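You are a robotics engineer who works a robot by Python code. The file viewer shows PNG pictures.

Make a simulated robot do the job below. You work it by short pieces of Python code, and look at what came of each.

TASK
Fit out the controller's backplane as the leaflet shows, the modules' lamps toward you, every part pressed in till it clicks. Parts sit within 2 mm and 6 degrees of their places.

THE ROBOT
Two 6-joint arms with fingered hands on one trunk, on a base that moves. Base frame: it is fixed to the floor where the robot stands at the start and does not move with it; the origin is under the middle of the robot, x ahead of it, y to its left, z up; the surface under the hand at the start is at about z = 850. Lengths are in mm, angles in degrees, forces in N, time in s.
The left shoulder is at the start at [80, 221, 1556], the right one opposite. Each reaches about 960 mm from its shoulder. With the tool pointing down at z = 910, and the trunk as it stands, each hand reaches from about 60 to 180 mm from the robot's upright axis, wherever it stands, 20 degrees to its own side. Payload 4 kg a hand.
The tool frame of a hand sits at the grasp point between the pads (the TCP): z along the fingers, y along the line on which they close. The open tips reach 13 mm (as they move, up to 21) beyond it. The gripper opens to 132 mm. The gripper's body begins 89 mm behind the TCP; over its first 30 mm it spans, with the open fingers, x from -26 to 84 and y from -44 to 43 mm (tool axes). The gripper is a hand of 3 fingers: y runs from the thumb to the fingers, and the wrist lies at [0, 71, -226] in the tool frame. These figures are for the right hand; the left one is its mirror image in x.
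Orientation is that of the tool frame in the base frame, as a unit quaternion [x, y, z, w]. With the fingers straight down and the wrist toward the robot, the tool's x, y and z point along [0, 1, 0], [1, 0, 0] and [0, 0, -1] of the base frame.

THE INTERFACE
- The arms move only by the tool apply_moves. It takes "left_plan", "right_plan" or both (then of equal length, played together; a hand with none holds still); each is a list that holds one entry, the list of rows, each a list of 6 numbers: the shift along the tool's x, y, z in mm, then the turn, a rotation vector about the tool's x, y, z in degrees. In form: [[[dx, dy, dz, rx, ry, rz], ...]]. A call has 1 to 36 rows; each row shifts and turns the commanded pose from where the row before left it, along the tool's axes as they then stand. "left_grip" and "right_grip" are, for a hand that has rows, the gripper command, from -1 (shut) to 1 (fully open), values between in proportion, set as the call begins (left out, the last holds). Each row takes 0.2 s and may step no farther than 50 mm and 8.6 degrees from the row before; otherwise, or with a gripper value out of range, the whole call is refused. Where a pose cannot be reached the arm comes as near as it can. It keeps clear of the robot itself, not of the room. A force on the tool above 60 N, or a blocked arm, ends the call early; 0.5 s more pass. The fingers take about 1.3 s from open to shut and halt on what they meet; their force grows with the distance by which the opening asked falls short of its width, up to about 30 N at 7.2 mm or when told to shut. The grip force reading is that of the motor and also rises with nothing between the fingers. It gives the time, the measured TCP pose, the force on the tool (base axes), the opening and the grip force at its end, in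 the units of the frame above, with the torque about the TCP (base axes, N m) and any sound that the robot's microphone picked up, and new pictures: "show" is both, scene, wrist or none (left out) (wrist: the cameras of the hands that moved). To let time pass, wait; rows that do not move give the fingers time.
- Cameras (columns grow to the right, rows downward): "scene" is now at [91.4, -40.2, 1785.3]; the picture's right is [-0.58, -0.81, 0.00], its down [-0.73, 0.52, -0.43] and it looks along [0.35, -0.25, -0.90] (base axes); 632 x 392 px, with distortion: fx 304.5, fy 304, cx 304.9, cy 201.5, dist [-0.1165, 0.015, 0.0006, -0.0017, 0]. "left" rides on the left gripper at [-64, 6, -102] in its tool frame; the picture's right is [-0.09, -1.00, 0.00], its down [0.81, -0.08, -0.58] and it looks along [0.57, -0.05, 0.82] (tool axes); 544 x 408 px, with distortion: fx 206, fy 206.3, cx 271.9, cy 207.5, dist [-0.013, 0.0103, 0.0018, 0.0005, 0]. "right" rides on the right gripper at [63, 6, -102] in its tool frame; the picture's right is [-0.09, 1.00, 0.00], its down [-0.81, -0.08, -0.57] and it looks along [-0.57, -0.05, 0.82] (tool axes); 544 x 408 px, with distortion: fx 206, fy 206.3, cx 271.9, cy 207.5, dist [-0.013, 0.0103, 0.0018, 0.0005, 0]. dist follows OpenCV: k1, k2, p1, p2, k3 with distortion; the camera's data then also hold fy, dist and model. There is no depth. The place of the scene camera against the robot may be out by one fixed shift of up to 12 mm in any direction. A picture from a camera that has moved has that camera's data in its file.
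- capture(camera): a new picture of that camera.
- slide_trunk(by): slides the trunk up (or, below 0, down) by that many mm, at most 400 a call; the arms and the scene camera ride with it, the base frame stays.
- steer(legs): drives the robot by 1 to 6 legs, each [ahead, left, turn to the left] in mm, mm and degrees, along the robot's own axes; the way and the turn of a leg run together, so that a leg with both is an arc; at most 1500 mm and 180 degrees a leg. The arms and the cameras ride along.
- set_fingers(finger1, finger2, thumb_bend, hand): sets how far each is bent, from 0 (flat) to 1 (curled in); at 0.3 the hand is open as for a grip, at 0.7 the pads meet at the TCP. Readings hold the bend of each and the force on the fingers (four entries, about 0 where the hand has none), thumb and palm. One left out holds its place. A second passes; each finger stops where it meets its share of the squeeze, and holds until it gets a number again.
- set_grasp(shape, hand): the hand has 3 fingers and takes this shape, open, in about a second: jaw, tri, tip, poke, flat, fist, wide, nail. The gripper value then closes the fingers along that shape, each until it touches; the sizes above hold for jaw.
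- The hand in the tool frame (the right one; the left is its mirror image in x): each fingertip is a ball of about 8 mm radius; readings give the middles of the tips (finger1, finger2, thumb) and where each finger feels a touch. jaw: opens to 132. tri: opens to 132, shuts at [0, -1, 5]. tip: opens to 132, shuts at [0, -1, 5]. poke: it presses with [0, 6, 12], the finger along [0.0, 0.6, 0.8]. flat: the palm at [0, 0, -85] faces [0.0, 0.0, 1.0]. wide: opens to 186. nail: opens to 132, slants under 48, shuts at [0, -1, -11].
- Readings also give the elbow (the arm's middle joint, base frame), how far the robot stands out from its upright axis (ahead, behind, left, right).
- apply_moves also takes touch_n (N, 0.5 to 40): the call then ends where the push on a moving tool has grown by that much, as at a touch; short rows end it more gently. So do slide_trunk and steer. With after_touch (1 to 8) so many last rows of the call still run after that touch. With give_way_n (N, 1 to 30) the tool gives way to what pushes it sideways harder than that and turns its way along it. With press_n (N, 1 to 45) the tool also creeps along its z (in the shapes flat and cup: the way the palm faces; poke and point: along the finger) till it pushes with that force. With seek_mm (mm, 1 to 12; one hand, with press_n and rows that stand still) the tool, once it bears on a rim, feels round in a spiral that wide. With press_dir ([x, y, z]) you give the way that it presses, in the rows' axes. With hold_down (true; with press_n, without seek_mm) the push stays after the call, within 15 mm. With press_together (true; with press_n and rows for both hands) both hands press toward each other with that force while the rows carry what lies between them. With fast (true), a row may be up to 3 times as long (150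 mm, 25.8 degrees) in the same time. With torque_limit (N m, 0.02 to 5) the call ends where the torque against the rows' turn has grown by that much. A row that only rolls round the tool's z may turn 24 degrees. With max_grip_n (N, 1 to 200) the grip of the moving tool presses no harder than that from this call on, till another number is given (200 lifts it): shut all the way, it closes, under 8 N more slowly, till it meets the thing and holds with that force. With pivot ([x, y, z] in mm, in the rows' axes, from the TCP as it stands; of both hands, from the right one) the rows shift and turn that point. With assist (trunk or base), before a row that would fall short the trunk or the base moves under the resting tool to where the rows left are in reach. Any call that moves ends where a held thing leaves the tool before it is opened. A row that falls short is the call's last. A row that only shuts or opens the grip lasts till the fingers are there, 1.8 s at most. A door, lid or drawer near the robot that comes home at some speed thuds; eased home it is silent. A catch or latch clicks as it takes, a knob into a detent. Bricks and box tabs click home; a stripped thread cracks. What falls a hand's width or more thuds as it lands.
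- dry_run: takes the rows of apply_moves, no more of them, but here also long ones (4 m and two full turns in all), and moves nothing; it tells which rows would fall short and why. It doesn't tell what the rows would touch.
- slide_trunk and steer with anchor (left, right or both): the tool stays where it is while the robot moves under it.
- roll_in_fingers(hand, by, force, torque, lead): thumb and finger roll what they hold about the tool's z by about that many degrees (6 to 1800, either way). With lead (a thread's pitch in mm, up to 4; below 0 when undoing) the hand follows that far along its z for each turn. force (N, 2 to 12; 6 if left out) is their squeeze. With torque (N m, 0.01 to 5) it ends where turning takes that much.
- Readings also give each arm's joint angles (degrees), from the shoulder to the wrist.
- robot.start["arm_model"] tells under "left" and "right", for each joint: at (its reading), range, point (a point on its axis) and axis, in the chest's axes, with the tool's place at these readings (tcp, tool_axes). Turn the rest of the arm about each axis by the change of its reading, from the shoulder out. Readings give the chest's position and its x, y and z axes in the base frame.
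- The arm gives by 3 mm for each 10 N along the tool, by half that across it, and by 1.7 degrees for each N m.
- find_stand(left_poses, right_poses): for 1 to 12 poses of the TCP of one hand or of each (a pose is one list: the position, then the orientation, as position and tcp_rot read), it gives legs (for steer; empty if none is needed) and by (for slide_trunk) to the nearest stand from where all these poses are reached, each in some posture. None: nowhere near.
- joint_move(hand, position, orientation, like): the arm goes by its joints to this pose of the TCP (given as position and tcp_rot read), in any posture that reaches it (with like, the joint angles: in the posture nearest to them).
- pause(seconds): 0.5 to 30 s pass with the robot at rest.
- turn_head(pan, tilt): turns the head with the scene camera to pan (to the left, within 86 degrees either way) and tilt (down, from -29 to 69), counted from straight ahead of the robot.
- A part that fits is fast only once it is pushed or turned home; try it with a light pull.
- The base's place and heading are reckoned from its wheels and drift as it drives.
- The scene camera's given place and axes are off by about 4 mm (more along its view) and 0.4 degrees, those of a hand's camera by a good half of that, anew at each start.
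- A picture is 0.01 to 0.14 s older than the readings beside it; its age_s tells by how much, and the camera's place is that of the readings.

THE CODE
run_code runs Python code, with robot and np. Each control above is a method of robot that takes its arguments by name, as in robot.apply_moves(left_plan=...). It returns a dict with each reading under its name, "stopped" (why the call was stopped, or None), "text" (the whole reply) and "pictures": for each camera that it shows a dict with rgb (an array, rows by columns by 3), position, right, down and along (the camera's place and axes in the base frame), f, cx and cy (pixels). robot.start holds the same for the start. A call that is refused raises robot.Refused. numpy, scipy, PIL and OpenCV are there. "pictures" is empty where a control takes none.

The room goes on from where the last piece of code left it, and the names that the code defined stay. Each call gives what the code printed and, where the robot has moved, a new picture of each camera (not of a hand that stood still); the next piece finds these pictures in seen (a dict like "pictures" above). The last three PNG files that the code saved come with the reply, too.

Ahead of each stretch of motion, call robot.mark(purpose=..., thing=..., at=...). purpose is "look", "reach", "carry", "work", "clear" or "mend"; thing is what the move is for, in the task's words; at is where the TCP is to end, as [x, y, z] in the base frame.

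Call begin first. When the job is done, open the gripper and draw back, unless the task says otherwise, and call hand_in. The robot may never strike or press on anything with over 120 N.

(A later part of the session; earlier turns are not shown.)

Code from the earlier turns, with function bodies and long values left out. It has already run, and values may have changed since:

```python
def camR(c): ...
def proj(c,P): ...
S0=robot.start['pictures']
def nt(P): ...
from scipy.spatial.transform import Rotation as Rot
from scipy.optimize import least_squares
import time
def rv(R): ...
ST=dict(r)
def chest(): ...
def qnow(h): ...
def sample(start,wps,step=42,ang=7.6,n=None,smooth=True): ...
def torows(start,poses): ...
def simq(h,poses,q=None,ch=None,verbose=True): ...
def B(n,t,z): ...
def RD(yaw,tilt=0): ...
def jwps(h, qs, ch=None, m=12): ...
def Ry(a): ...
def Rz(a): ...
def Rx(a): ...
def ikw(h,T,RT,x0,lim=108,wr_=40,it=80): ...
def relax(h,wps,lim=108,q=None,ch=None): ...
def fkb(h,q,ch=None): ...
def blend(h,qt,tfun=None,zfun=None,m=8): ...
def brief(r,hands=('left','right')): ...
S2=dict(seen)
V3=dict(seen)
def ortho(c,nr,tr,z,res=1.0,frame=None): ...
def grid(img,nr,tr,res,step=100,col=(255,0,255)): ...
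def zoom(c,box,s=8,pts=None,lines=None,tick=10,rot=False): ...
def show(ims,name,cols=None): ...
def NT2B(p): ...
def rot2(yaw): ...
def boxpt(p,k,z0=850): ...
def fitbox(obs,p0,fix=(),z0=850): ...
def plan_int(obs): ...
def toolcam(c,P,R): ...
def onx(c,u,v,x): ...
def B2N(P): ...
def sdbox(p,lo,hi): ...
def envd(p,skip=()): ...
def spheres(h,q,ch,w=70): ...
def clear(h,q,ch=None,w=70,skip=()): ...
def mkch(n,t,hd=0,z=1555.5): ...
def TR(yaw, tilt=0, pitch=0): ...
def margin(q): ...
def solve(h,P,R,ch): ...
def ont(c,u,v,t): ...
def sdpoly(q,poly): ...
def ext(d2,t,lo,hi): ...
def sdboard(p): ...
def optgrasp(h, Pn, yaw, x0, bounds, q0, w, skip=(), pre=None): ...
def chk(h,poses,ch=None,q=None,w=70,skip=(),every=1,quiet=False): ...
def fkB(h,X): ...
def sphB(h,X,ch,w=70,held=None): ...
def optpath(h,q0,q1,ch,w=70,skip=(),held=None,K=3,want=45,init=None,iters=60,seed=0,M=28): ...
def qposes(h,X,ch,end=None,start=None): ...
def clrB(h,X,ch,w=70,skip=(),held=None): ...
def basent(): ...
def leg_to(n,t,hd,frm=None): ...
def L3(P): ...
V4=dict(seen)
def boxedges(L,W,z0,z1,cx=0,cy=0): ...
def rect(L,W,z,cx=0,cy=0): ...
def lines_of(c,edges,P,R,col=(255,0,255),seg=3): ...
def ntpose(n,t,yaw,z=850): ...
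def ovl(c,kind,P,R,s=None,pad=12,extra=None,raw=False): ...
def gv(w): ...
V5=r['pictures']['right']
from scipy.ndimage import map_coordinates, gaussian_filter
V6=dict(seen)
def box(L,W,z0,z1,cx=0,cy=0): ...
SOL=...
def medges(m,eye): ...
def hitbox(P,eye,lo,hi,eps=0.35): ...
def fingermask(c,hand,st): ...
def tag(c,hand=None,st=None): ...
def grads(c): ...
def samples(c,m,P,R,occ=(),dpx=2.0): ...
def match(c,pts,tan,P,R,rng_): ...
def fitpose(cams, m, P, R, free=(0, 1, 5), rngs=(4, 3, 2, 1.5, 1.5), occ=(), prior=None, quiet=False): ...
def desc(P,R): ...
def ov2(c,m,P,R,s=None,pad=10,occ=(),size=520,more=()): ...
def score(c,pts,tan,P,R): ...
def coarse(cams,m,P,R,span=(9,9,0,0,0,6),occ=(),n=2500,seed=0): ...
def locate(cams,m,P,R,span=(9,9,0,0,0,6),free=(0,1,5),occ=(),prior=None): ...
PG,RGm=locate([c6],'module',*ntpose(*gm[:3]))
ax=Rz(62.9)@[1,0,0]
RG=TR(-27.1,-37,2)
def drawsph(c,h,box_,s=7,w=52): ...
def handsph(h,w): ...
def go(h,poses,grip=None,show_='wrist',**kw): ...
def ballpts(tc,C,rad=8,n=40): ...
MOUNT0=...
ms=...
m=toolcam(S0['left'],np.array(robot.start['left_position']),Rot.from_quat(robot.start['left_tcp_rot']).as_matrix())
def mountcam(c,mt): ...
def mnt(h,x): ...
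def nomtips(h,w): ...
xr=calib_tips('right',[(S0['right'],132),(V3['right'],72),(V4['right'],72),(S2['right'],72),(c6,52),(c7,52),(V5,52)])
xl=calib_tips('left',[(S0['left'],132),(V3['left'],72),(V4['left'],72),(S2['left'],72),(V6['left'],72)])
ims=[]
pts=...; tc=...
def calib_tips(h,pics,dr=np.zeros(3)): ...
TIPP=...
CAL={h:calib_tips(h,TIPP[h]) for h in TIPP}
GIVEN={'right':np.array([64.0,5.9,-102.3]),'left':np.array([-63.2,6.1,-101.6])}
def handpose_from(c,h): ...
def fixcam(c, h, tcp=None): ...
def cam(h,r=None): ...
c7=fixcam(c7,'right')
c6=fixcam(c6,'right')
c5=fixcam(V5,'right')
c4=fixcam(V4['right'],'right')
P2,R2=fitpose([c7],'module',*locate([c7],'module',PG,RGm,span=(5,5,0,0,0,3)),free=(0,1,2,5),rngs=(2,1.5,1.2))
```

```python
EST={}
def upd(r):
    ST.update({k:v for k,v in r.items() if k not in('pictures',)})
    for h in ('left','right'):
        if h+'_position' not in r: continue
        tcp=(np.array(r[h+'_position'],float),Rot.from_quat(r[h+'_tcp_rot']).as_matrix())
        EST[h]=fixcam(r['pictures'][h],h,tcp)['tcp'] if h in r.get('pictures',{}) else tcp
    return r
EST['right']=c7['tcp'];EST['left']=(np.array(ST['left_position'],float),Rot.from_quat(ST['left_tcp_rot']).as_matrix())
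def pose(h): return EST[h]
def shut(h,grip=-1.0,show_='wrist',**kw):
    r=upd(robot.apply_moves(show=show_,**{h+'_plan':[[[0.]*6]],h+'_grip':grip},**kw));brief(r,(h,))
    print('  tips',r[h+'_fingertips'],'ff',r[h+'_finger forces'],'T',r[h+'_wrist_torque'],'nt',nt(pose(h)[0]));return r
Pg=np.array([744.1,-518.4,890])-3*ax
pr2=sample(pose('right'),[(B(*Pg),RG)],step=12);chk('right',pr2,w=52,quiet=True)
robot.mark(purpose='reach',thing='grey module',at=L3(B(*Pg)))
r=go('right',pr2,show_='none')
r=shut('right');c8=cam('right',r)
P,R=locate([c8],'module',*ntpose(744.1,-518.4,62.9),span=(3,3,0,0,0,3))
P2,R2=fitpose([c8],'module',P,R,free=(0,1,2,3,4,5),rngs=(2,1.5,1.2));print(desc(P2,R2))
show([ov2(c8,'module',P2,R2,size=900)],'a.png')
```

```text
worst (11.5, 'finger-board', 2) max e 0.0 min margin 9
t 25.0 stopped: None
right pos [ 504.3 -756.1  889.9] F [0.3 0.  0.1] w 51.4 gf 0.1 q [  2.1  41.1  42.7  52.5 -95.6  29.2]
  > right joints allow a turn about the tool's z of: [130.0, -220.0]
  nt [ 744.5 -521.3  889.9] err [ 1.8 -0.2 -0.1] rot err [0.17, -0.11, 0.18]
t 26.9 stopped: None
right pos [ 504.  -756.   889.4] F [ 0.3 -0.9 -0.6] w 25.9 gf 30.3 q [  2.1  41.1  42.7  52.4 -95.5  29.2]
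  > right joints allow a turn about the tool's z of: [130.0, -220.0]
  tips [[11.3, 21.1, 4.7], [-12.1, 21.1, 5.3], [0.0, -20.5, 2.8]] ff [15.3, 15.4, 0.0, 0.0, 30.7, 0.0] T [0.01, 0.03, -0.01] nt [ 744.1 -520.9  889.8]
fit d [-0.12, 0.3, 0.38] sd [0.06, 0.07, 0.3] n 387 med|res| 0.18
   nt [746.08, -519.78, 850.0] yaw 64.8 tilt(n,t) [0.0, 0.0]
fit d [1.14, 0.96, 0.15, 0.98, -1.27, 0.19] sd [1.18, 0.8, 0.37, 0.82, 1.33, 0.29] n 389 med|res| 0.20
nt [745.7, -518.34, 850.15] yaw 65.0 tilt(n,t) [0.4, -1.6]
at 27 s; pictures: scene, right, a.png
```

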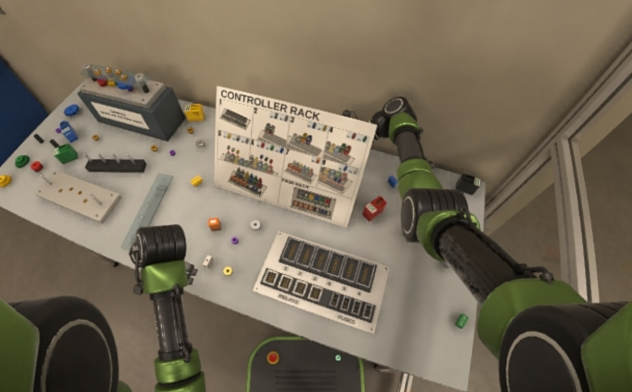

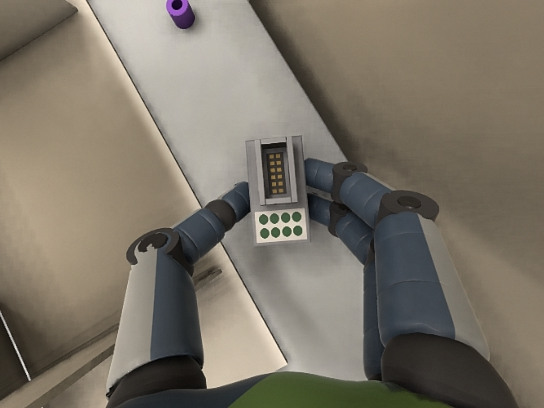

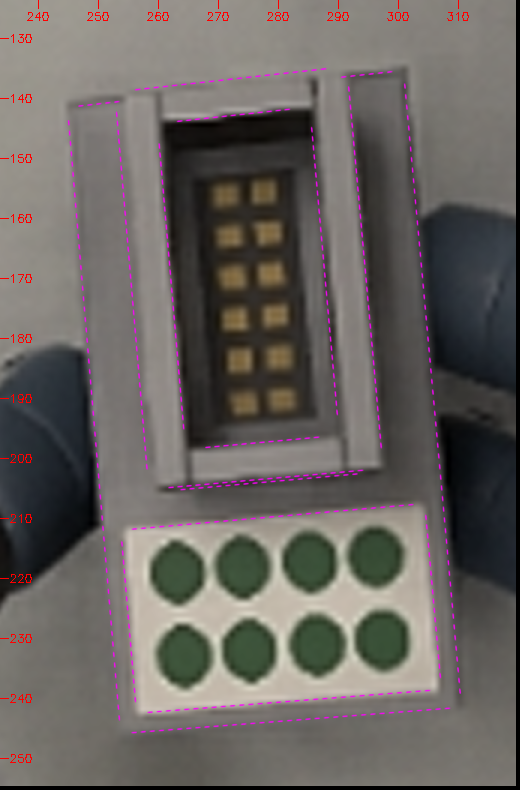

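```python
Ph,Rh=c8['tcp'];Pm,Rm=fitpose([c8],'module',P,R,free=(0,1,2,5),rngs=(1.5,1.2));print(desc(Pm,Rm))
INH={'right':(Rh.T@(Pm-Ph),Rh.T@Rm)};print(INH['right'][0])
def heldsph(h,kind='module'):
    p,R=INH[h]
    if kind=='module': return np.array([np.r_[p+R@[x,0,z],20] for x in(-14,14) for z in (14,40)])
    return np.array([np.r_[p+R@[0,0,14],19]])
def hand_for(h,P,R):
    p,Ri=INH[h];Rh=R@Ri.T;return P-Rh@p,Rh
ch=chest()
out=[(B(*(Pg-20*ax+[0,0,40])),RG),(B(732,-630,972),TR(-31,-40,0)),(B(715,-712,995),TR(-43,-42,-4))]
po=sample(pose('right'),out,step=30);q=chk('right',po,w=30)
Ha=hand_for('right',*ntpose(385,-525,0,935))
qa=[s for s in solve('right',*Ha,ch) if s[4]<0];print(nt(Ha[0]),qa)
X=optpath('right',q,qa[0],ch,w=30,held=heldsph('right'),want=45)
pr=sample(pose('right'),out[:-1]+[out[-1]]+qposes('right',X,ch,end=Ha)[1:],step=40)
chk('right',pr,w=30,every=2);print(len(pr))
print(robot.dry_run(right_plan=[torows(pose('right'),pr)])['text'])
```

```text
fit d [0.0, 0.0, -0.06, -0.01] sd [0.07, 0.07, 0.34, 0.29] n 386 med|res| 0.18
nt [746.08, -519.78, 849.94] yaw 64.8 tilt(n,t) [0.0, 0.0]
[-22.6   2.4  32.8]
0 [ 737.2 -530.3  916.5] [   2.8   38.5   51.5   53.  -100.    34.2] e0.0 15 finger-board
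1 [ 731.7 -548.3  938.5] [   4.2   35.2   60.8   54.  -103.8   38.4] e0.0 16 finger-board
2 [ 731.4 -574.   952.3] [   6.7   32.7   67.2   55.  -106.2   40.3] e0.0 17 hand-board
3 [ 732.6 -601.5  962.5] [   9.4   30.9   71.6   55.8 -108.2   41.1] e0.0 23 hand-board
4 [ 732.1 -629.2  971.7] [  12.2   29.2   75.8   56.7 -110.2   41.8] e0.0 33 hand-board
5 [ 728.2 -656.8  980.8] [  14.7   25.6   83.    57.  -109.6   45.3] e0.0 42 finger-board
6 [ 722.4 -684.4  988.7] [  17.1   22.1   89.7   57.  -108.8   48.3] e0.0 48 finger-board
7 [ 715. -712.  995.] [  19.7   18.8   95.7   56.8 -107.8   50.8] e0.0 61 finger-board
worst (15.3, 'finger-board', 0) max e 0.0 min margin -0
[ 383.2 -523.7  974.8] [array([-53.6, -12.7, 130.4, -16.4, -66.4, 149.6])]
path cost 173 clear [61, 59, 58, 59, 60, 61, 61, 61, 60, 57, 54, 50, 47, 48, 49, 47, 44, 44, 48, 53, 59, 65, 61, 49, 39, 28, 18, 9]
0 [ 735.  -535.3  925.1] [   3.1   37.6   54.7   53.3 -101.6   35.8] e0.0 16 finger-board
2 [ 732.6 -602.6  962.8] [   9.5   30.9   71.8   55.8 -108.3   41.2] e0.0 23 hand-board
4 [ 723.9 -678.   983. ] [  16.7   23.3   86.9   57.1 -109.6   46.5] e0.0 49 finger-board
6 [ 709.9 -724.7 1023.9] [  19.    16.9  104.5   52.8 -106.9   57.6] e0.0 59 finger-board
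8 [ 688.1 -744.4 1080.2] [  16.1   14.1  120.3   42.9 -105.9   72.6] e0.0 60 finger-board
10 [ 659.4 -749.2 1110.5] [  10.1   13.1  129.7   30.7 -106.1   88.8] e0.0 61 finger-board
12 [ 629.9 -737.1 1119.7] [   1.6   13.4  133.4   17.  -106.7  105.3] e0.0 55 finger-board
14 [ 589.9 -702.8 1118.1] [  -9.9   13.   134.9    1.7 -106.   122.9] e0.0 47 finger-board
16 [ 540.4 -645.3 1097.8] [-23.4   7.8 136.1  -9.3 -98.4 135. ] e0.0 62 finger-board
18 [ 492.9 -593.1 1062.8] [-34.3  -0.4 136.1 -12.4 -86.5 139.1] e0.0 89 finger-board
20 [ 440.7 -551.7 1020.7] [-44.2  -7.1 133.8 -14.4 -76.  143.9] e0.0 109 elbow-table
22 [ 383.2 -523.7  974.8] [-53.6 -12.7 130.4 -16.4 -66.4 149.6] e0.0 79 elbow-fence
worst (15.6, 'finger-board', 0) max e 0.0 min margin -0
23
every row is in reach
right fingertips at the last pose, as now bent (base frame): [[171.0, -649.0, 978.0], [153.0, -642.0, 963.0], [176.0, -607.0, 973.0]]
at 27 s; pictures: scene
```

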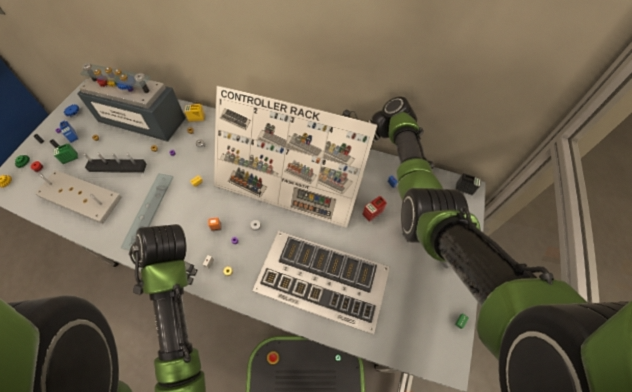

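```python
c3=fixcam(V3['right'],'right');c4l=fixcam(V4['left'],'left');c3l=fixcam(V3['left'],'left');c6l=fixcam(V6['left'],'left')
nr=(230,440);tr=(-790,-440);res=0.25
show([grid(ortho(c,nr,tr,866,res),nr,tr,res,20) for c in (c3,c4)],'a.png',1)
show([grid(ortho(c,nr,tr,866,res),nr,tr,res,20) for c in (c5,c4l)],'b.png',1)
show([zoom(c6l,(0,150,80,310),7),zoom(c4,(275,0,510,215),5)],'c.png')
```

```text
at 27 s; pictures: a.png, b.png, c.png
```

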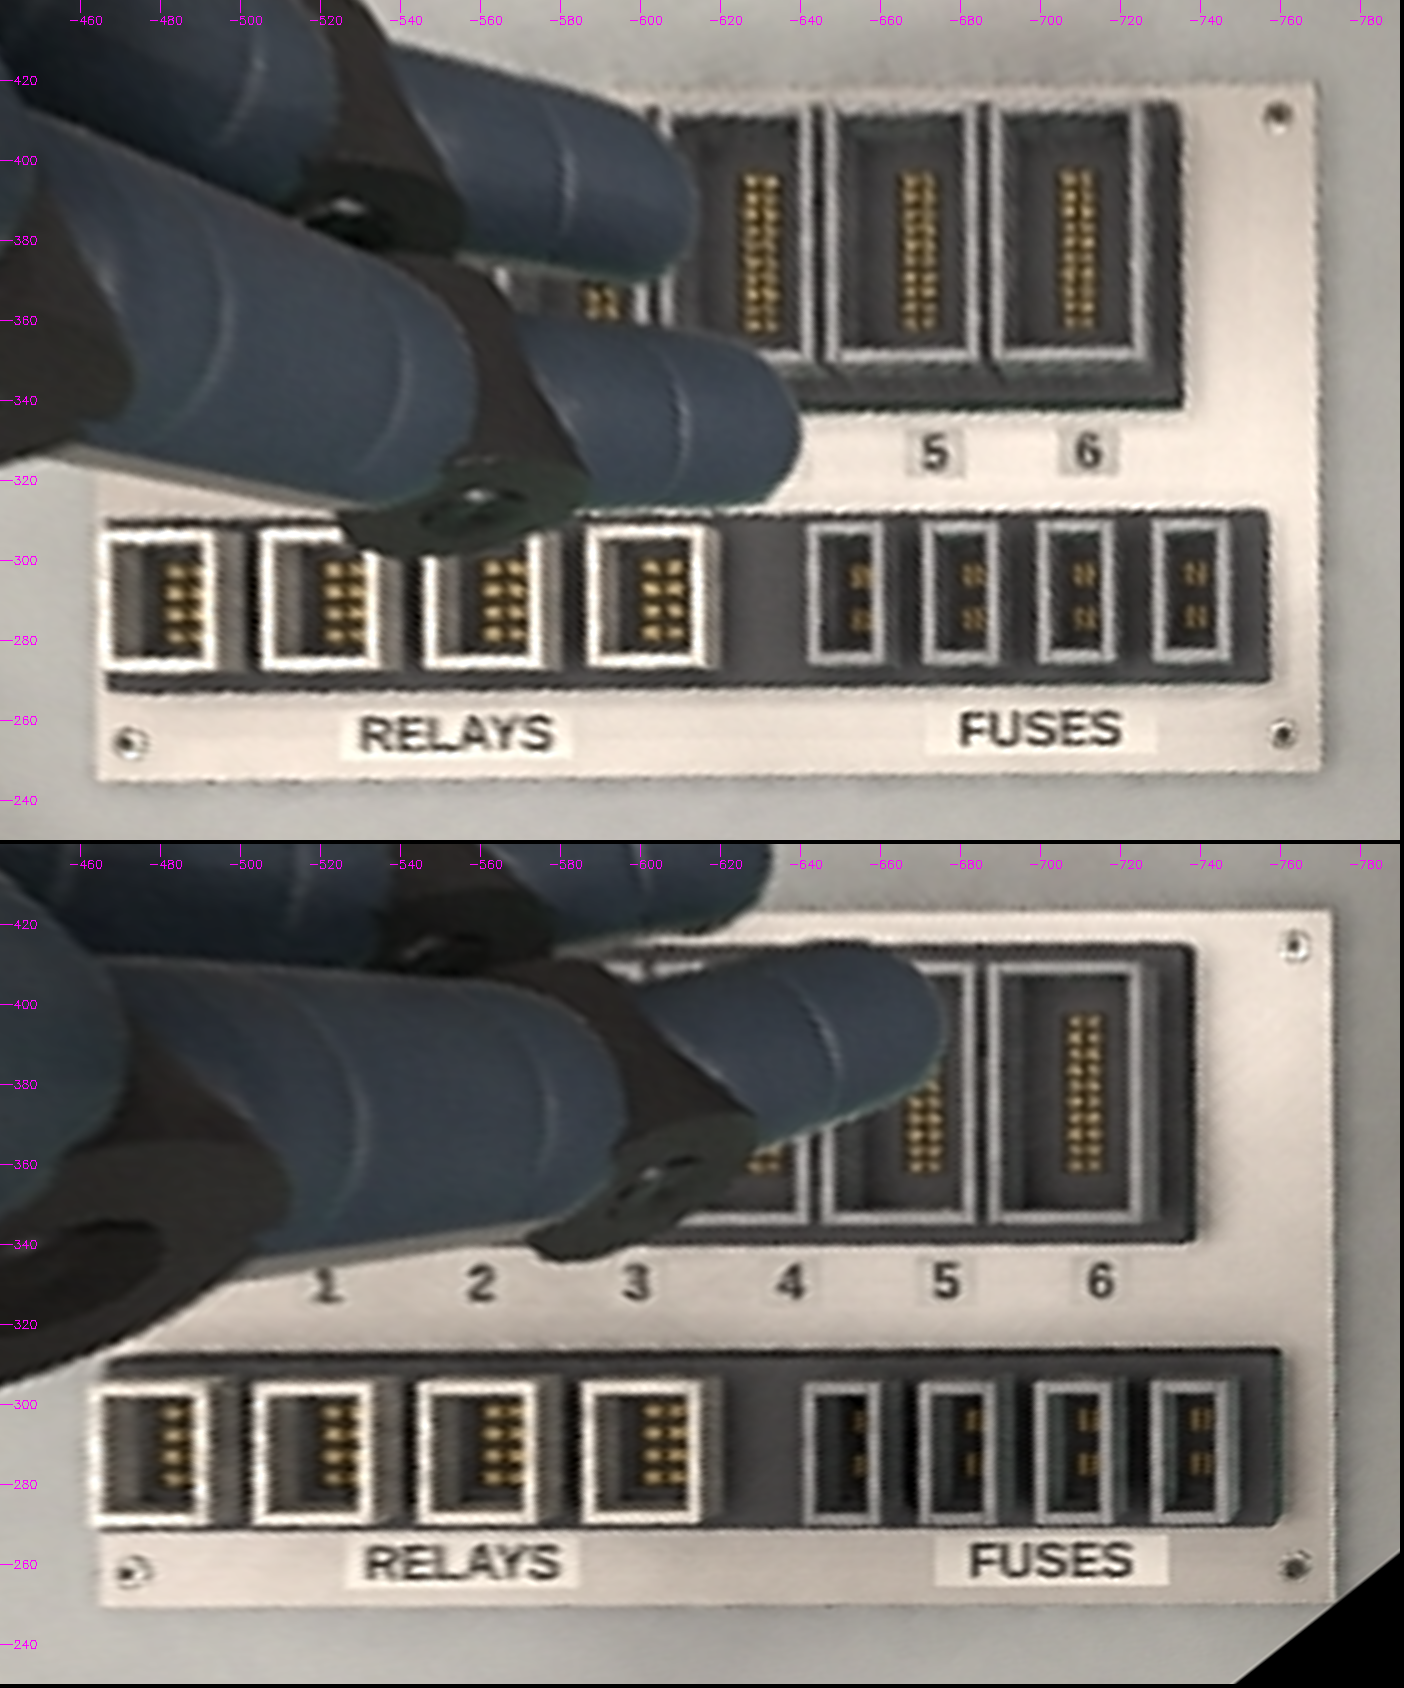

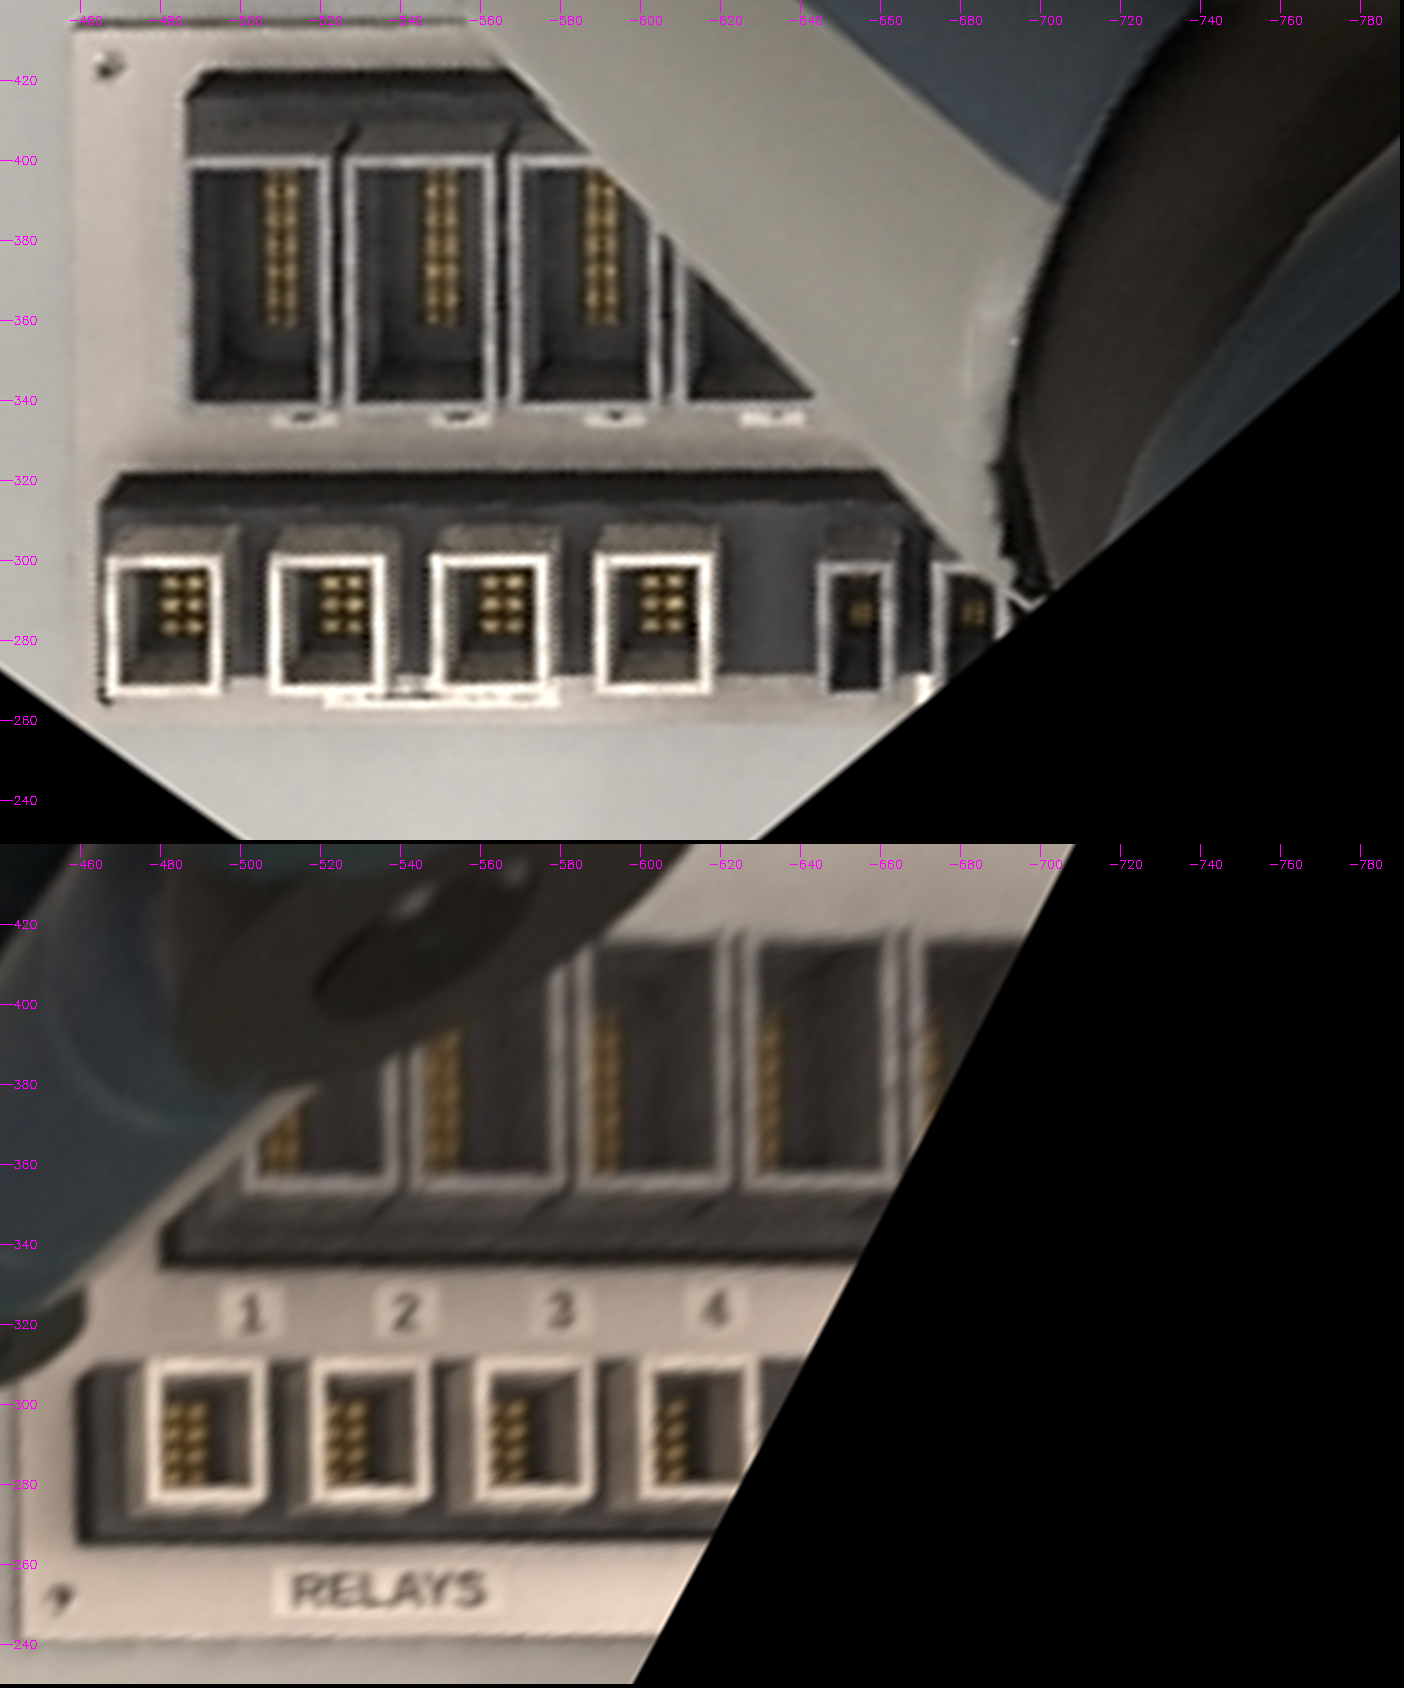

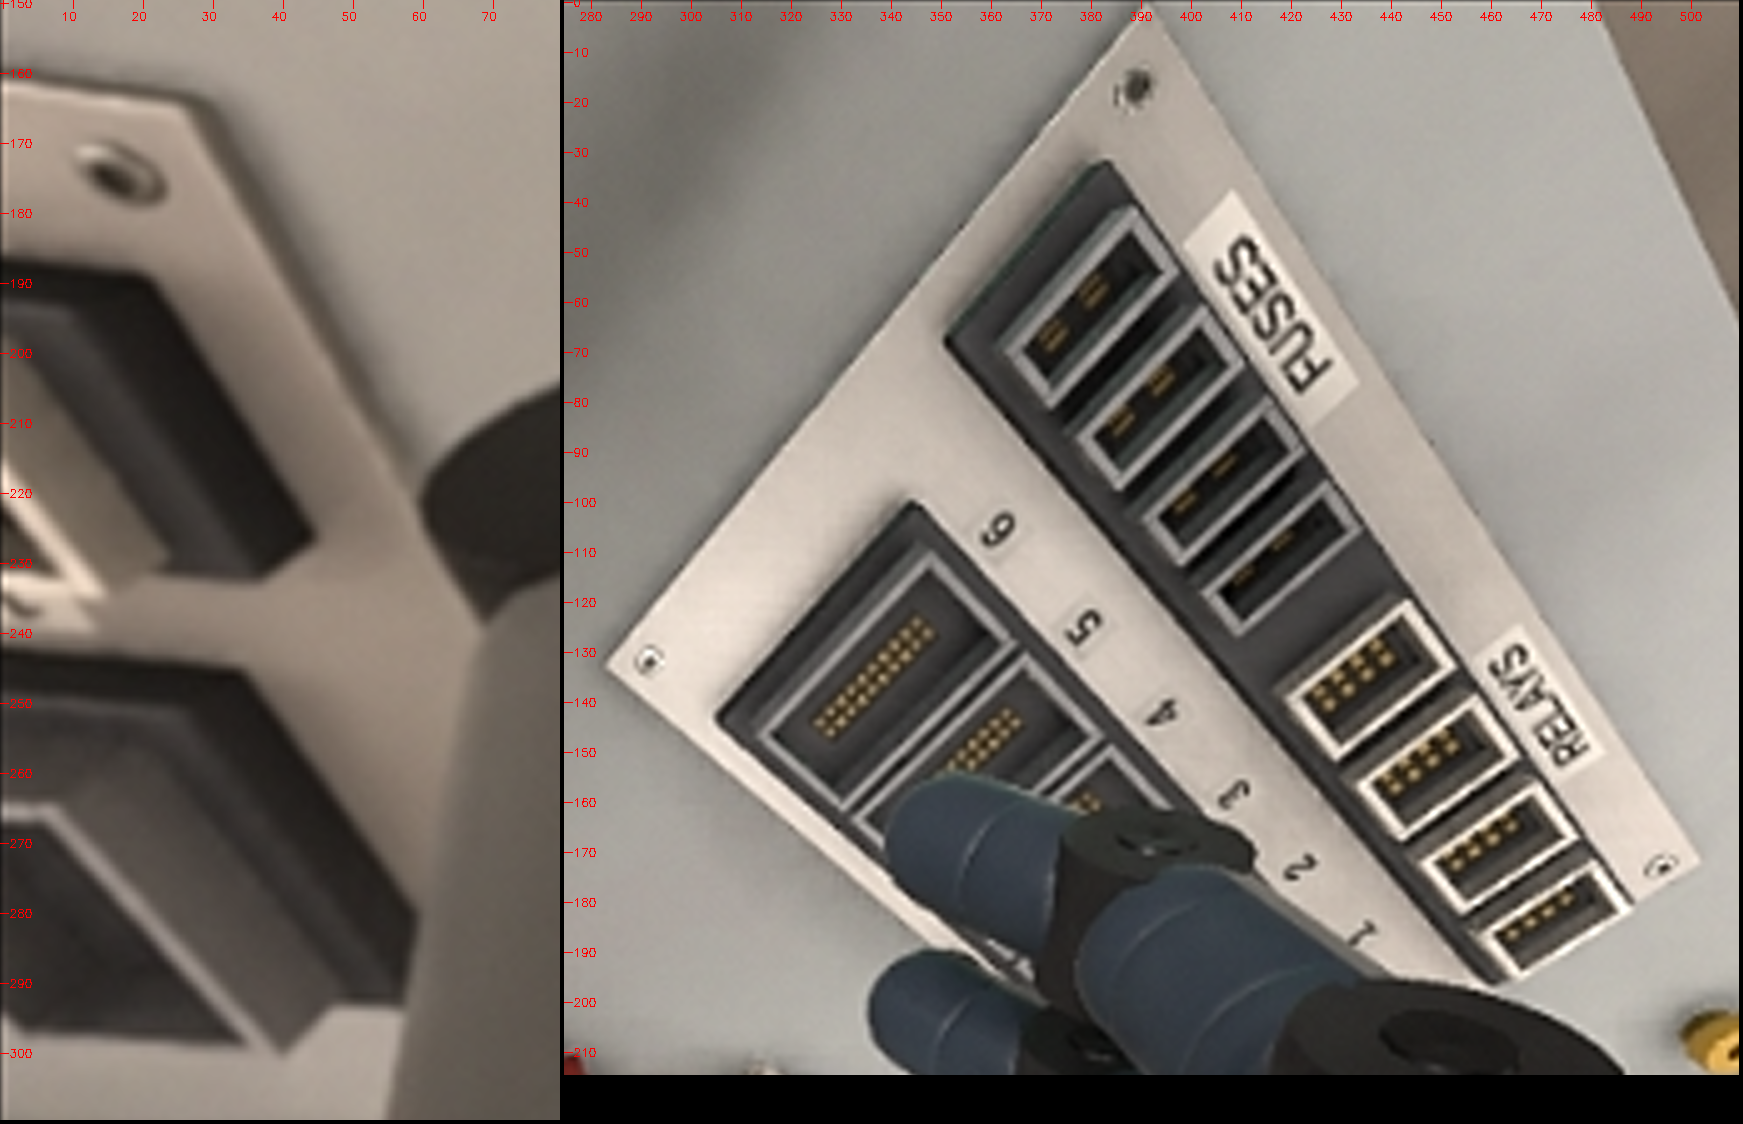

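```python
BP=dict(pl_L=176,pl_W=316,pl_x=-40,pl_y=-1.5,pl_h=6, ms_L=73,ms_W=250,ms_h=16, rs_L=43,rs_W=295,rs_y=-2, 
        m_L=62.6,m_W=36.6,m_w=2.8,m_h=28,m_p=40, r_x=-89,r_y=125,r_p=40,r_L=34.6,r_W=28.6,r_w=3,r_h=26, f_y=-44.5,f_p=28,f_L=32.6,f_W=18.6,f_w=3,f_h=26)
def bpmodel(p):
    bx=[box(p['pl_L'],p['pl_W'],0,p['pl_h'],p['pl_x'],p['pl_y']),box(p['ms_L'],p['ms_W'],p['pl_h'],p['ms_h']),box(p['rs_L'],p['rs_W'],p['pl_h'],p['ms_h'],p['r_x'],p['rs_y'])];rc=[]
    for k,n,x,y0,pt in (('m',6,0,2.5*p['m_p'],p['m_p']),('r',4,p['r_x'],p['r_y'],p['r_p']),('f',4,p['r_x'],p['f_y'],p['f_p'])):
        for i in range(n):
            bx.append(box(p[k+'_L'],p[k+'_W'],p['ms_h'],p[k+'_h'],x,y0-i*pt));rc.append((p[k+'_L']-2*p[k+'_w'],p[k+'_W']-2*p[k+'_w'],p[k+'_h'],x,y0-i*pt))
    return dict(boxes=bx,rects=rc)
def alledges(m):
    E=[]
    for lo,hi in m['boxes']:
        for ax in range(3):
            o=[a for a in range(3) if a!=ax]
            for s0 in (0,1):
                for s1 in (0,1):
                    a=np.zeros(3);a[o[0]]=(lo,hi)[s0][o[0]];a[o[1]]=(lo,hi)[s1][o[1]];b=a.copy();a[ax]=lo[ax];b[ax]=hi[ax];E.append((a,b))
    for L,W,z,cx,cy in m['rects']: E+=rect(L,W,z,cx,cy)
    return np.array(E)
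def assign(pts,tan,E):
    a=E[:,0];d=E[:,1]-a;L=np.linalg.norm(d,axis=1);u=d/L[:,None]
    s=np.einsum('nej,ej->ne',pts[:,None]-a[None],u);dist=np.linalg.norm(pts[:,None]-a[None]-s[...,None]*u[None],axis=2)+10*((s<0)|(s>L))+10*(1-np.abs(tan@u.T))
    i=dist.argmin(1);return i,s[np.arange(len(i)),i]/L[i]
def fitmodel(mf,par,views,poses,fix=(),rngs=(2.5,1.8,1.3,1.2),sig=(30,30,0.8,0.15,0.15,10),occs=None):
    keys=[k for k in par if k not in fix];x=np.r_[[par[k] for k in keys],np.zeros(6*len(views))];x0=x.copy();nk=len(keys)
    def un(x):
        p=dict(par);p.update(zip(keys,x[:nk]));Y=x[nk:].reshape(-1,6)
        return p,[(P+R@y[:3],R@Rot.from_rotvec(np.radians(y[3:])).as_matrix()) for (P,R),y in zip(poses,Y)]
    for rg in rngs:
        p,ps=un(x);m=mf(p);E=alledges(m);M=[]
        for j,(c,(P,R)) in enumerate(zip(views,ps)):
            pts,tan=samples(c,m,P,R,occs[j] if occs else (),dpx=2.5);M.append(assign(pts,tan,E)+match(c,pts,tan,P,R,rg))
        def f(x):
            p,ps=un(x);E=alledges(mf(p));e=[]
            for c,(P,R),(i,s,uv,nv,w) in zip(views,ps,M):
                pts=E[i,0]+s[:,None]*(E[i,1]-E[i,0]);r_=((proj(c,pts@R.T+P)-uv)*nv).sum(1)
                e.append(np.sign(r_)*0.4*np.sqrt(np.log1p((r_/0.4)**2)*w))
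            return np.concatenate(e+[(x[nk:].reshape(-1,6)/np.array(sig)).ravel()*0.8,(x[:nk]-x0[:nk])/3*0.8])
        s=least_squares(f,x,max_nfev=12);x=s.x
    p,ps=un(x);sd=np.sqrt(np.diag(np.linalg.pinv(s.jac.T@s.jac)))*0.8
    print({k:'%.2f±%.2f'%(p[k],d) for k,d in zip(keys,sd)})
    for P,R in ps: print(desc(P,R))
    return p,ps
t0=time.time()
c4=fixcam(tag(V4['right'],'right',dict(right_position=[101.7,-889.6,1061.9],right_tcp_rot=Rot.from_matrix(handpose_from(V4['right'],'right')[1]).as_quat(),right_fingertips=nomtips('right',72))),'right')
def retag(c,h,w):
    raw=c.get('raw',c);P,R=handpose_from(raw,h);d=fixcam(c,h);d['fs']=fingermask(c,h,{h+'_position':P,h+'_tcp_rot':Rot.from_matrix(R).as_quat(),h+'_fingertips':nomtips(h,w)});return d
views=[retag(c3,'right',72),retag(c4,'right',72),retag(c5,'right',52),retag(c4l,'left',72),retag(c3l,'left',72),retag(c6l,'left',72)]
poses=[locate([c],bpmodel(BP),*ntpose(378,-610.5,0),span=(4,4,0,0,0,1)) for c in views]
BP,poses=fitmodel(bpmodel,BP,views,poses);print(time.time()-t0)
SOL['bp']=bpmodel(BP)
show([ov2(c,'bp',*ps,size=780) for c,ps in zip(views,poses)][:4],'a.png',2)
```

```text
fit d [0.35, -0.09, 0.03] sd [0.12, 0.14, 0.07] n 1561 med|res| 0.26
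   nt [379.0, -609.58, 850.0] yaw 0.6 tilt(n,t) [0.0, 0.0]
fit d [0.08, -0.05, 0.24] sd [0.13, 0.11, 0.07] n 1553 med|res| 0.25
   nt [379.86, -610.75, 850.0] yaw 0.5 tilt(n,t) [0.0, 0.0]
fit d [-1.02, 0.32, 0.17] sd [0.28, 0.2, 0.18] n 851 med|res| 0.27
   nt [380.78, -610.65, 850.0] yaw 0.7 tilt(n,t) [0.0, 0.0]
fit d [-0.01, 0.2, -0.06] sd [0.23, 0.19, 0.14] n 1135 med|res| 0.14
   nt [376.33, -606.78, 850.0] yaw 0.7 tilt(n,t) [0.0, 0.0]
fit d [1.28, 1.64, 1.03] sd [0.25, 0.32, 0.17] n 1051 med|res| 0.24
   nt [379.13, -605.2, 850.0] yaw 0.1 tilt(n,t) [0.0, 0.0]
fit d [-0.8, -0.23, 0.05] sd [0.99, 0.46, 0.34] n 203 med|res| 0.15
   nt [375.14, -607.08, 850.0] yaw 0.6 tilt(n,t) [0.0, 0.0]
{'pl_L': '174.27±0.37', 'pl_W': '317.83±0.61', 'pl_x': '-41.59±0.16', 'pl_y': '-0.68±0.18', 'pl_h': '5.49±0.27', 'ms_L': '71.95±0.37', 'ms_W': '250.38±0.61', 'ms_h': '14.95±0.26', 'rs_L': '43.59±0.14', 'rs_W': '295.38±0.58', 'rs_y': '-2.09±0.22', 'm_L': '59.98±0.23', 'm_W': '36.90±0.18', 'm_w': '3.39±0.12', 'm_h': '26.65±0.28', 'm_p': '40.19±0.09', 'r_x': '-88.97±0.17', 'r_y': '123.82±0.27', 'r_p': '39.88±0.09', 'r_L': '34.07±0.19', 'r_W': '29.50±0.16', 'r_w': '4.06±0.11', 'r_h': '23.75±0.27', 'f_y': '-44.76±0.25', 'f_p': '28.11±0.08', 'f_L': '34.49±0.20', 'f_W': '18.99±0.16', 'f_w': '3.27±0.11', 'f_h': '24.10±0.41'}
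nt [379.09, -608.74, 849.22] yaw 0.6 tilt(n,t) [-0.0, -0.0]
nt [378.49, -610.04, 850.32] yaw 0.2 tilt(n,t) [0.0, -0.0]
nt [379.96, -610.22, 850.26] yaw -0.1 tilt(n,t) [-0.0, -0.1]
nt [376.75, -608.7, 849.47] yaw 0.7 tilt(n,t) [0.2, -0.1]
nt [380.06, -606.58, 850.43] yaw 0.2 tilt(n,t) [-0.1, 0.0]
nt [375.54, -608.4, 850.52] yaw 0.1 tilt(n,t) [-0.0, -0.0]
56.73957347869873
at 27 s; pictures: a.png
```

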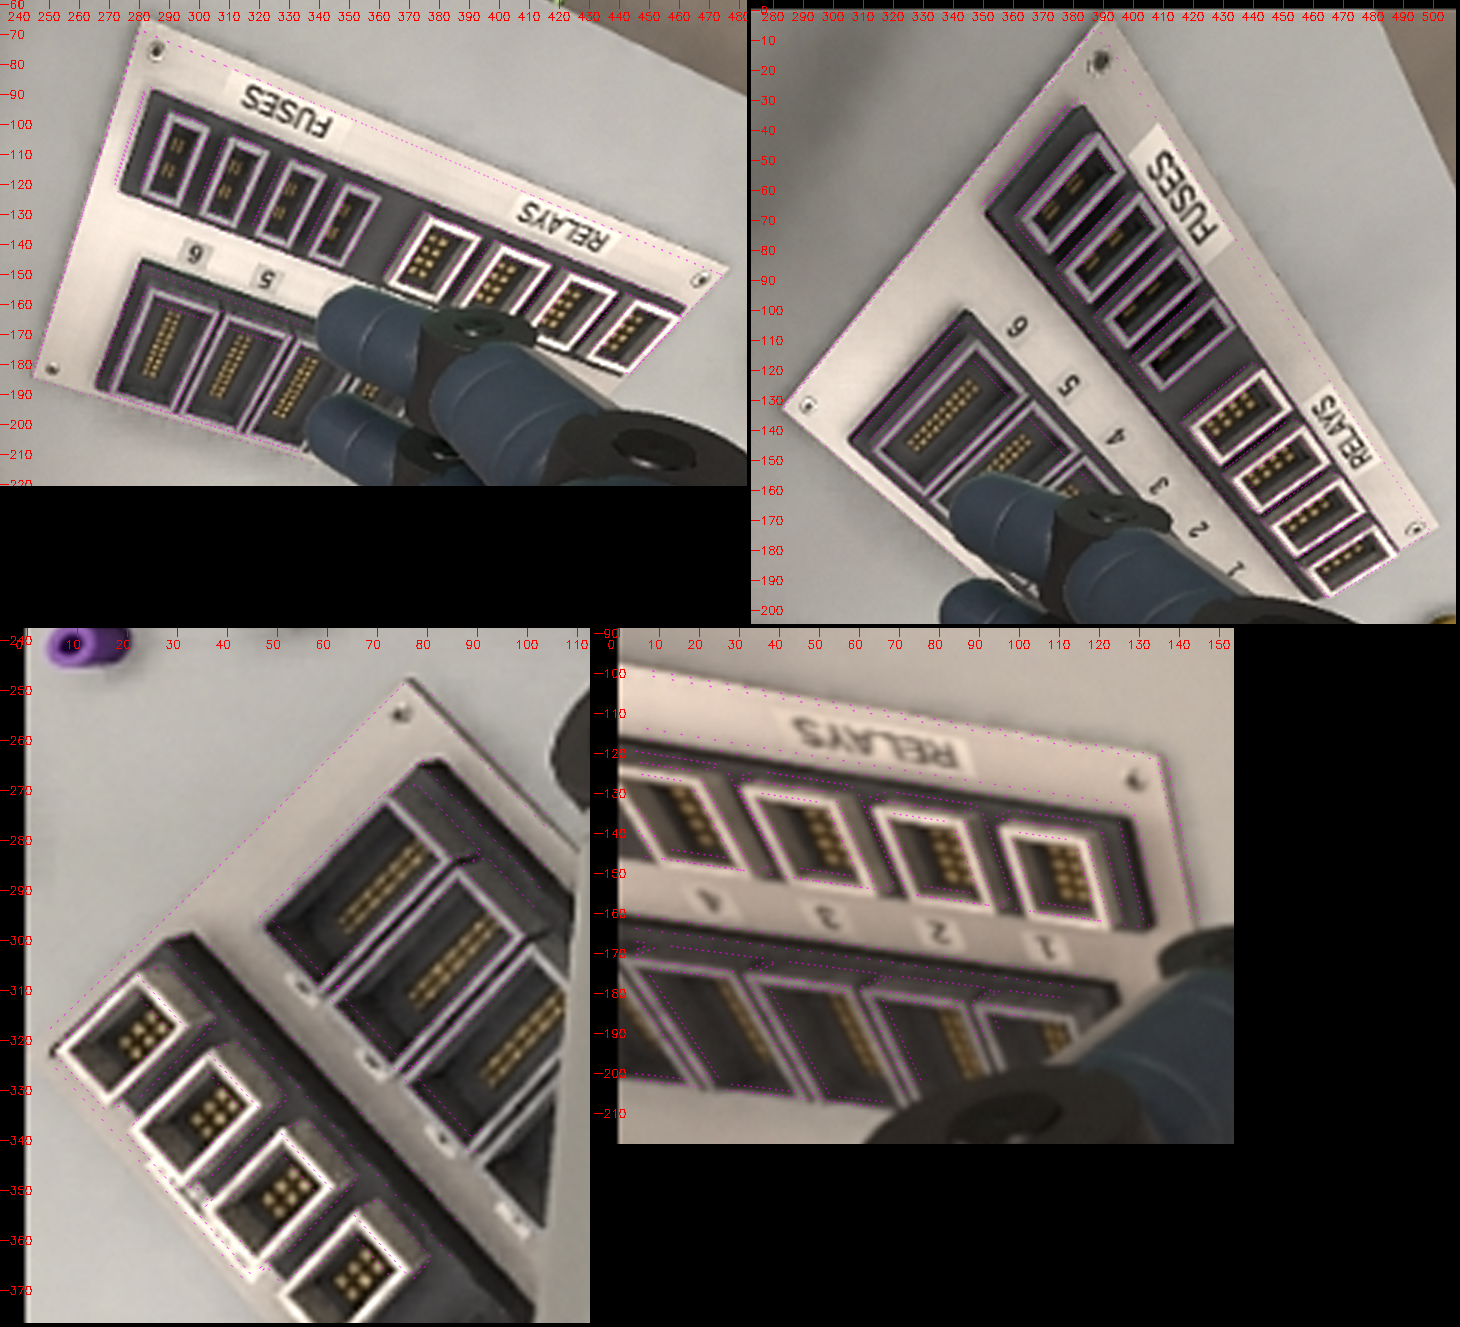

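```python
def polar(m,pts):
    # direction toward the brighter side, for edges of bright rims
    pol=np.zeros_like(pts)
    for (L,W,w,z,cx,cy) in m.get('rims',[]):
        d=pts-[cx,cy,z];on=(np.abs(d[:,2])<.05)&(np.abs(d[:,0])<L/2+.05)&(np.abs(d[:,1])<W/2+.05)
        for ax_,half in ((0,L/2),(1,W/2)):
            o=1-ax_;oh=(W/2,L/2)[ax_]
            k=on&(np.abs(np.abs(d[:,ax_])-half)<.02);pol[k,ax_]=-np.sign(d[k,ax_])
            k=on&(np.abs(np.abs(d[:,ax_])-half+w)<.02)&(np.abs(d[:,o])<oh-w+.02);pol[k,ax_]=np.sign(d[k,ax_])
    return pol
def match(c,pts,tan,P,R,rng_,m=None):
    W=pts@R.T+P;uv=proj(c,W);tv=proj(c,W+0.5*tan@R.T)-uv;tv/=np.linalg.norm(tv,axis=1)[:,None]+1e-9;nv=np.stack([-tv[:,1],tv[:,0]],1)
    s=np.arange(-rng_,rng_+.01,0.2);U=uv[:,None]+s[None,:,None]*nv[:,None];Gx,Gy=grads(c);g=0;lum=0
    for k in range(3):
        gk=0
        for o in (-1,0,1):
            co=[U[...,1]+o*tv[:,1:2],U[...,0]+o*tv[:,0:1]]
            gk=gk+map_coordinates(Gx[k],co,order=3,prefilter=False,mode='nearest')*nv[:,0:1]+map_coordinates(Gy[k],co,order=3,prefilter=False,mode='nearest')*nv[:,1:2]
        g=g+(gk/3)**2;lum=lum+gk
    g=np.sqrt(g)
    if m is not None and 'rims' in m:
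        sg=np.sign(((proj(c,W+0.5*polar(m,pts)@R.T)-uv)*nv).sum(1).round(6));g=np.where(sg[:,None]*lum<0,0,g)
    pk=np.zeros_like(g,bool);pk[:,1:-1]=(g[:,1:-1]>=g[:,:-2])&(g[:,1:-1]>g[:,2:])
    sc=np.where(pk,np.sqrt(g)*np.exp(-0.5*(s/(0.7*rng_))**2),0);i=sc.argmax(1);ii=np.arange(len(i));gm_=g[ii,i]*(sc[ii,i]>0)
    i=np.clip(i,1,len(s)-2);den=g[ii,i-1]-2*g[ii,i]+g[ii,i+1];off=np.clip(np.where(den<-1e-9,0.5*(g[ii,i-1]-g[ii,i+1])/np.minimum(den,-1e-9),0),-1,1)
    return uv+(s[i]+0.2*off)[:,None]*nv,nv,np.clip((gm_-1.5)/8,0,1)
def fitpose(cams,m,P,R,free=(0,1,5),rngs=(4,3,2,1.5,1.5),occ=(),prior=None,quiet=False):
    m=SOL[m] if isinstance(m,str) else m;free=list(free);P0,R0=np.array(P,float),R.copy();x=np.zeros(len(free))
    def PR(x):
        y=np.zeros(6);y[free]=x;return P0+R0@y[:3],R0@Rot.from_rotvec(np.radians(y[3:])).as_matrix()
    for rg in rngs:
        P,R=PR(x);M=[];fs=max(0.35,rg/4)
        for c in cams:
            pts,tan=samples(c,m,P,R,occ)
            if len(pts): M.append((c,pts)+match(c,pts,tan,P,R,rg,m))
        def f(x):
            P,R=PR(x);e=[]
            for c,pts,uv,nv,w in M:
                r_=((proj(c,pts@R.T+P)-uv)*nv).sum(1);e.append(np.sign(r_)*fs*np.sqrt(np.log1p((r_/fs)**2)*w))
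            if prior is not None: e.append(x/np.array(prior))
            return np.concatenate(e)
        s=least_squares(f,x,max_nfev=25);x=s.x
    if not quiet:
        sd=np.sqrt(np.diag(np.linalg.pinv(s.jac.T@s.jac)))
        print('fit d',np.round(x,2).tolist(),'sd',np.round(sd,2).tolist(),'n',len(s.fun),'med|res| %.2f'%np.median(np.abs(s.fun)))
    return PR(x)
def bpmodel(p):
    bx=[box(p['pl_L'],p['pl_W'],0,p['pl_h'],p['pl_x'],p['pl_y']),box(p['ms_L'],p['ms_W'],p['pl_h'],p['ms_h']),box(p['rs_L'],p['rs_W'],p['pl_h'],p['ms_h'],p['r_x'],p['rs_y'])];rc=[];rims=[]
    for k,n,x,y0,pt in (('m',6,0,2.5*p['m_p'],p['m_p']),('r',4,p['r_x'],p['r_y'],p['r_p']),('f',4,p['r_x'],p['f_y'],p['f_p'])):
        for i in range(n):
            bx.append(box(p[k+'_L'],p[k+'_W'],p['ms_h'],p[k+'_h'],x,y0-i*pt));rc.append((p[k+'_L']-2*p[k+'_w'],p[k+'_W']-2*p[k+'_w'],p[k+'_h'],x,y0-i*pt))
            rims.append((p[k+'_L'],p[k+'_W'],p[k+'_w'],p[k+'_h'],x,y0-i*pt))
    return dict(boxes=bx,rects=rc,rims=rims)
def fitmodel(mf,par,views,poses,fix=(),rngs=(2.5,1.8,1.3,1.2),sig=(30,30,0.8,0.15,0.15,10),occs=None):
    keys=[k for k in par if k not in fix];x=np.r_[[par[k] for k in keys],np.zeros(6*len(views))];x0=x.copy();nk=len(keys)
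    def un(x):
        p=dict(par);p.update(zip(keys,x[:nk]));Y=x[nk:].reshape(-1,6)
        return p,[(P+R@y[:3],R@Rot.from_rotvec(np.radians(y[3:])).as_matrix()) for (P,R),y in zip(poses,Y)]
    for rg in rngs:
        p,ps=un(x);m=mf(p);E=alledges(m);M=[];fs=max(.4,rg/3.5)
        for j,(c,(P,R)) in enumerate(zip(views,ps)):
            pts,tan=samples(c,m,P,R,occs[j] if occs else (),dpx=2.5);M.append(assign(pts,tan,E)+match(c,pts,tan,P,R,rg,m))
        def f(x):
            p,ps=un(x);E=alledges(mf(p));e=[]
            for c,(P,R),(i,s,uv,nv,w) in zip(views,ps,M):
                pts=E[i,0]+s[:,None]*(E[i,1]-E[i,0]);r_=((proj(c,pts@R.T+P)-uv)*nv).sum(1)
                e.append(np.sign(r_)*fs*np.sqrt(np.log1p((r_/fs)**2)*w))
            return np.concatenate(e+[(x[nk:].reshape(-1,6)/np.array(sig)).ravel()*0.8,(x[:nk]-x0[:nk])/3*0.8])
        s=least_squares(f,x,max_nfev=8);x=s.x
    p,ps=un(x);sd=np.sqrt(np.diag(np.linalg.pinv(s.jac.T@s.jac)))*0.8
    print({k:'%.2f±%.2f'%(p[k],d) for k,d in zip(keys,sd)})
    for P,R in ps: print(desc(P,R))
    return p,ps
BP.update(pl_L=179,pl_x=-44,m_L=62.6,m_w=3,m_p=40,r_p=40,f_p=28,rs_W=294,rs_y=-1,ms_L=73,r_y=124.5,f_y=-44.7)
poses=[ntpose(*p) for p in [(378.3,-609.3,.5),(378.5,-610.3,.3),(379.5,-610.4,0.3),(376,-607.5,.5),(379,-606,.2),(375.3,-607.8,.3)]]
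BP,poses=fitmodel(bpmodel,BP,views,poses,fix=('m_p','r_p','f_p'))
SOL['bp']=bpmodel(BP)
show([ov2(c,'bp',*ps,size=1500) for c,ps in zip(views,poses)][1:2],'a.png',2)
```

```text
{'pl_L': '178.49±0.30', 'pl_W': '320.13±0.40', 'pl_x': '-41.90±0.14', 'pl_y': '0.78±0.16', 'pl_h': '5.40±0.24', 'ms_L': '75.28±0.26', 'ms_W': '249.66±0.42', 'ms_h': '14.86±0.26', 'rs_L': '43.69±0.14', 'rs_W': '294.57±0.36', 'rs_y': '0.36±0.17', 'm_L': '63.80±0.24', 'm_W': '36.95±0.15', 'm_w': '3.70±0.10', 'm_h': '26.35±0.27', 'r_x': '-87.07±0.13', 'r_y': '125.10±0.14', 'r_L': '35.03±0.16', 'r_W': '29.41±0.14', 'r_w': '3.96±0.09', 'r_h': '21.97±0.25', 'f_y': '-44.82±0.16', 'f_L': '34.44±0.19', 'f_W': '18.93±0.15', 'f_w': '3.26±0.10', 'f_h': '24.07±0.36'}
nt [377.26, -609.18, 849.83] yaw 0.5 tilt(n,t) [0.0, -0.1]
nt [376.86, -610.49, 851.14] yaw 0.2 tilt(n,t) [0.1, -0.2]
nt [378.86, -610.26, 851.05] yaw 0.3 tilt(n,t) [0.1, 0.0]
nt [378.32, -611.77, 850.11] yaw 0.4 tilt(n,t) [0.1, 0.1]
nt [379.24, -607.8, 850.78] yaw 0.9 tilt(n,t) [0.0, 0.0]
nt [381.78, -609.57, 849.73] yaw 1.3 tilt(n,t) [-0.0, 0.0]
at 27 s; pictures: a.png
```

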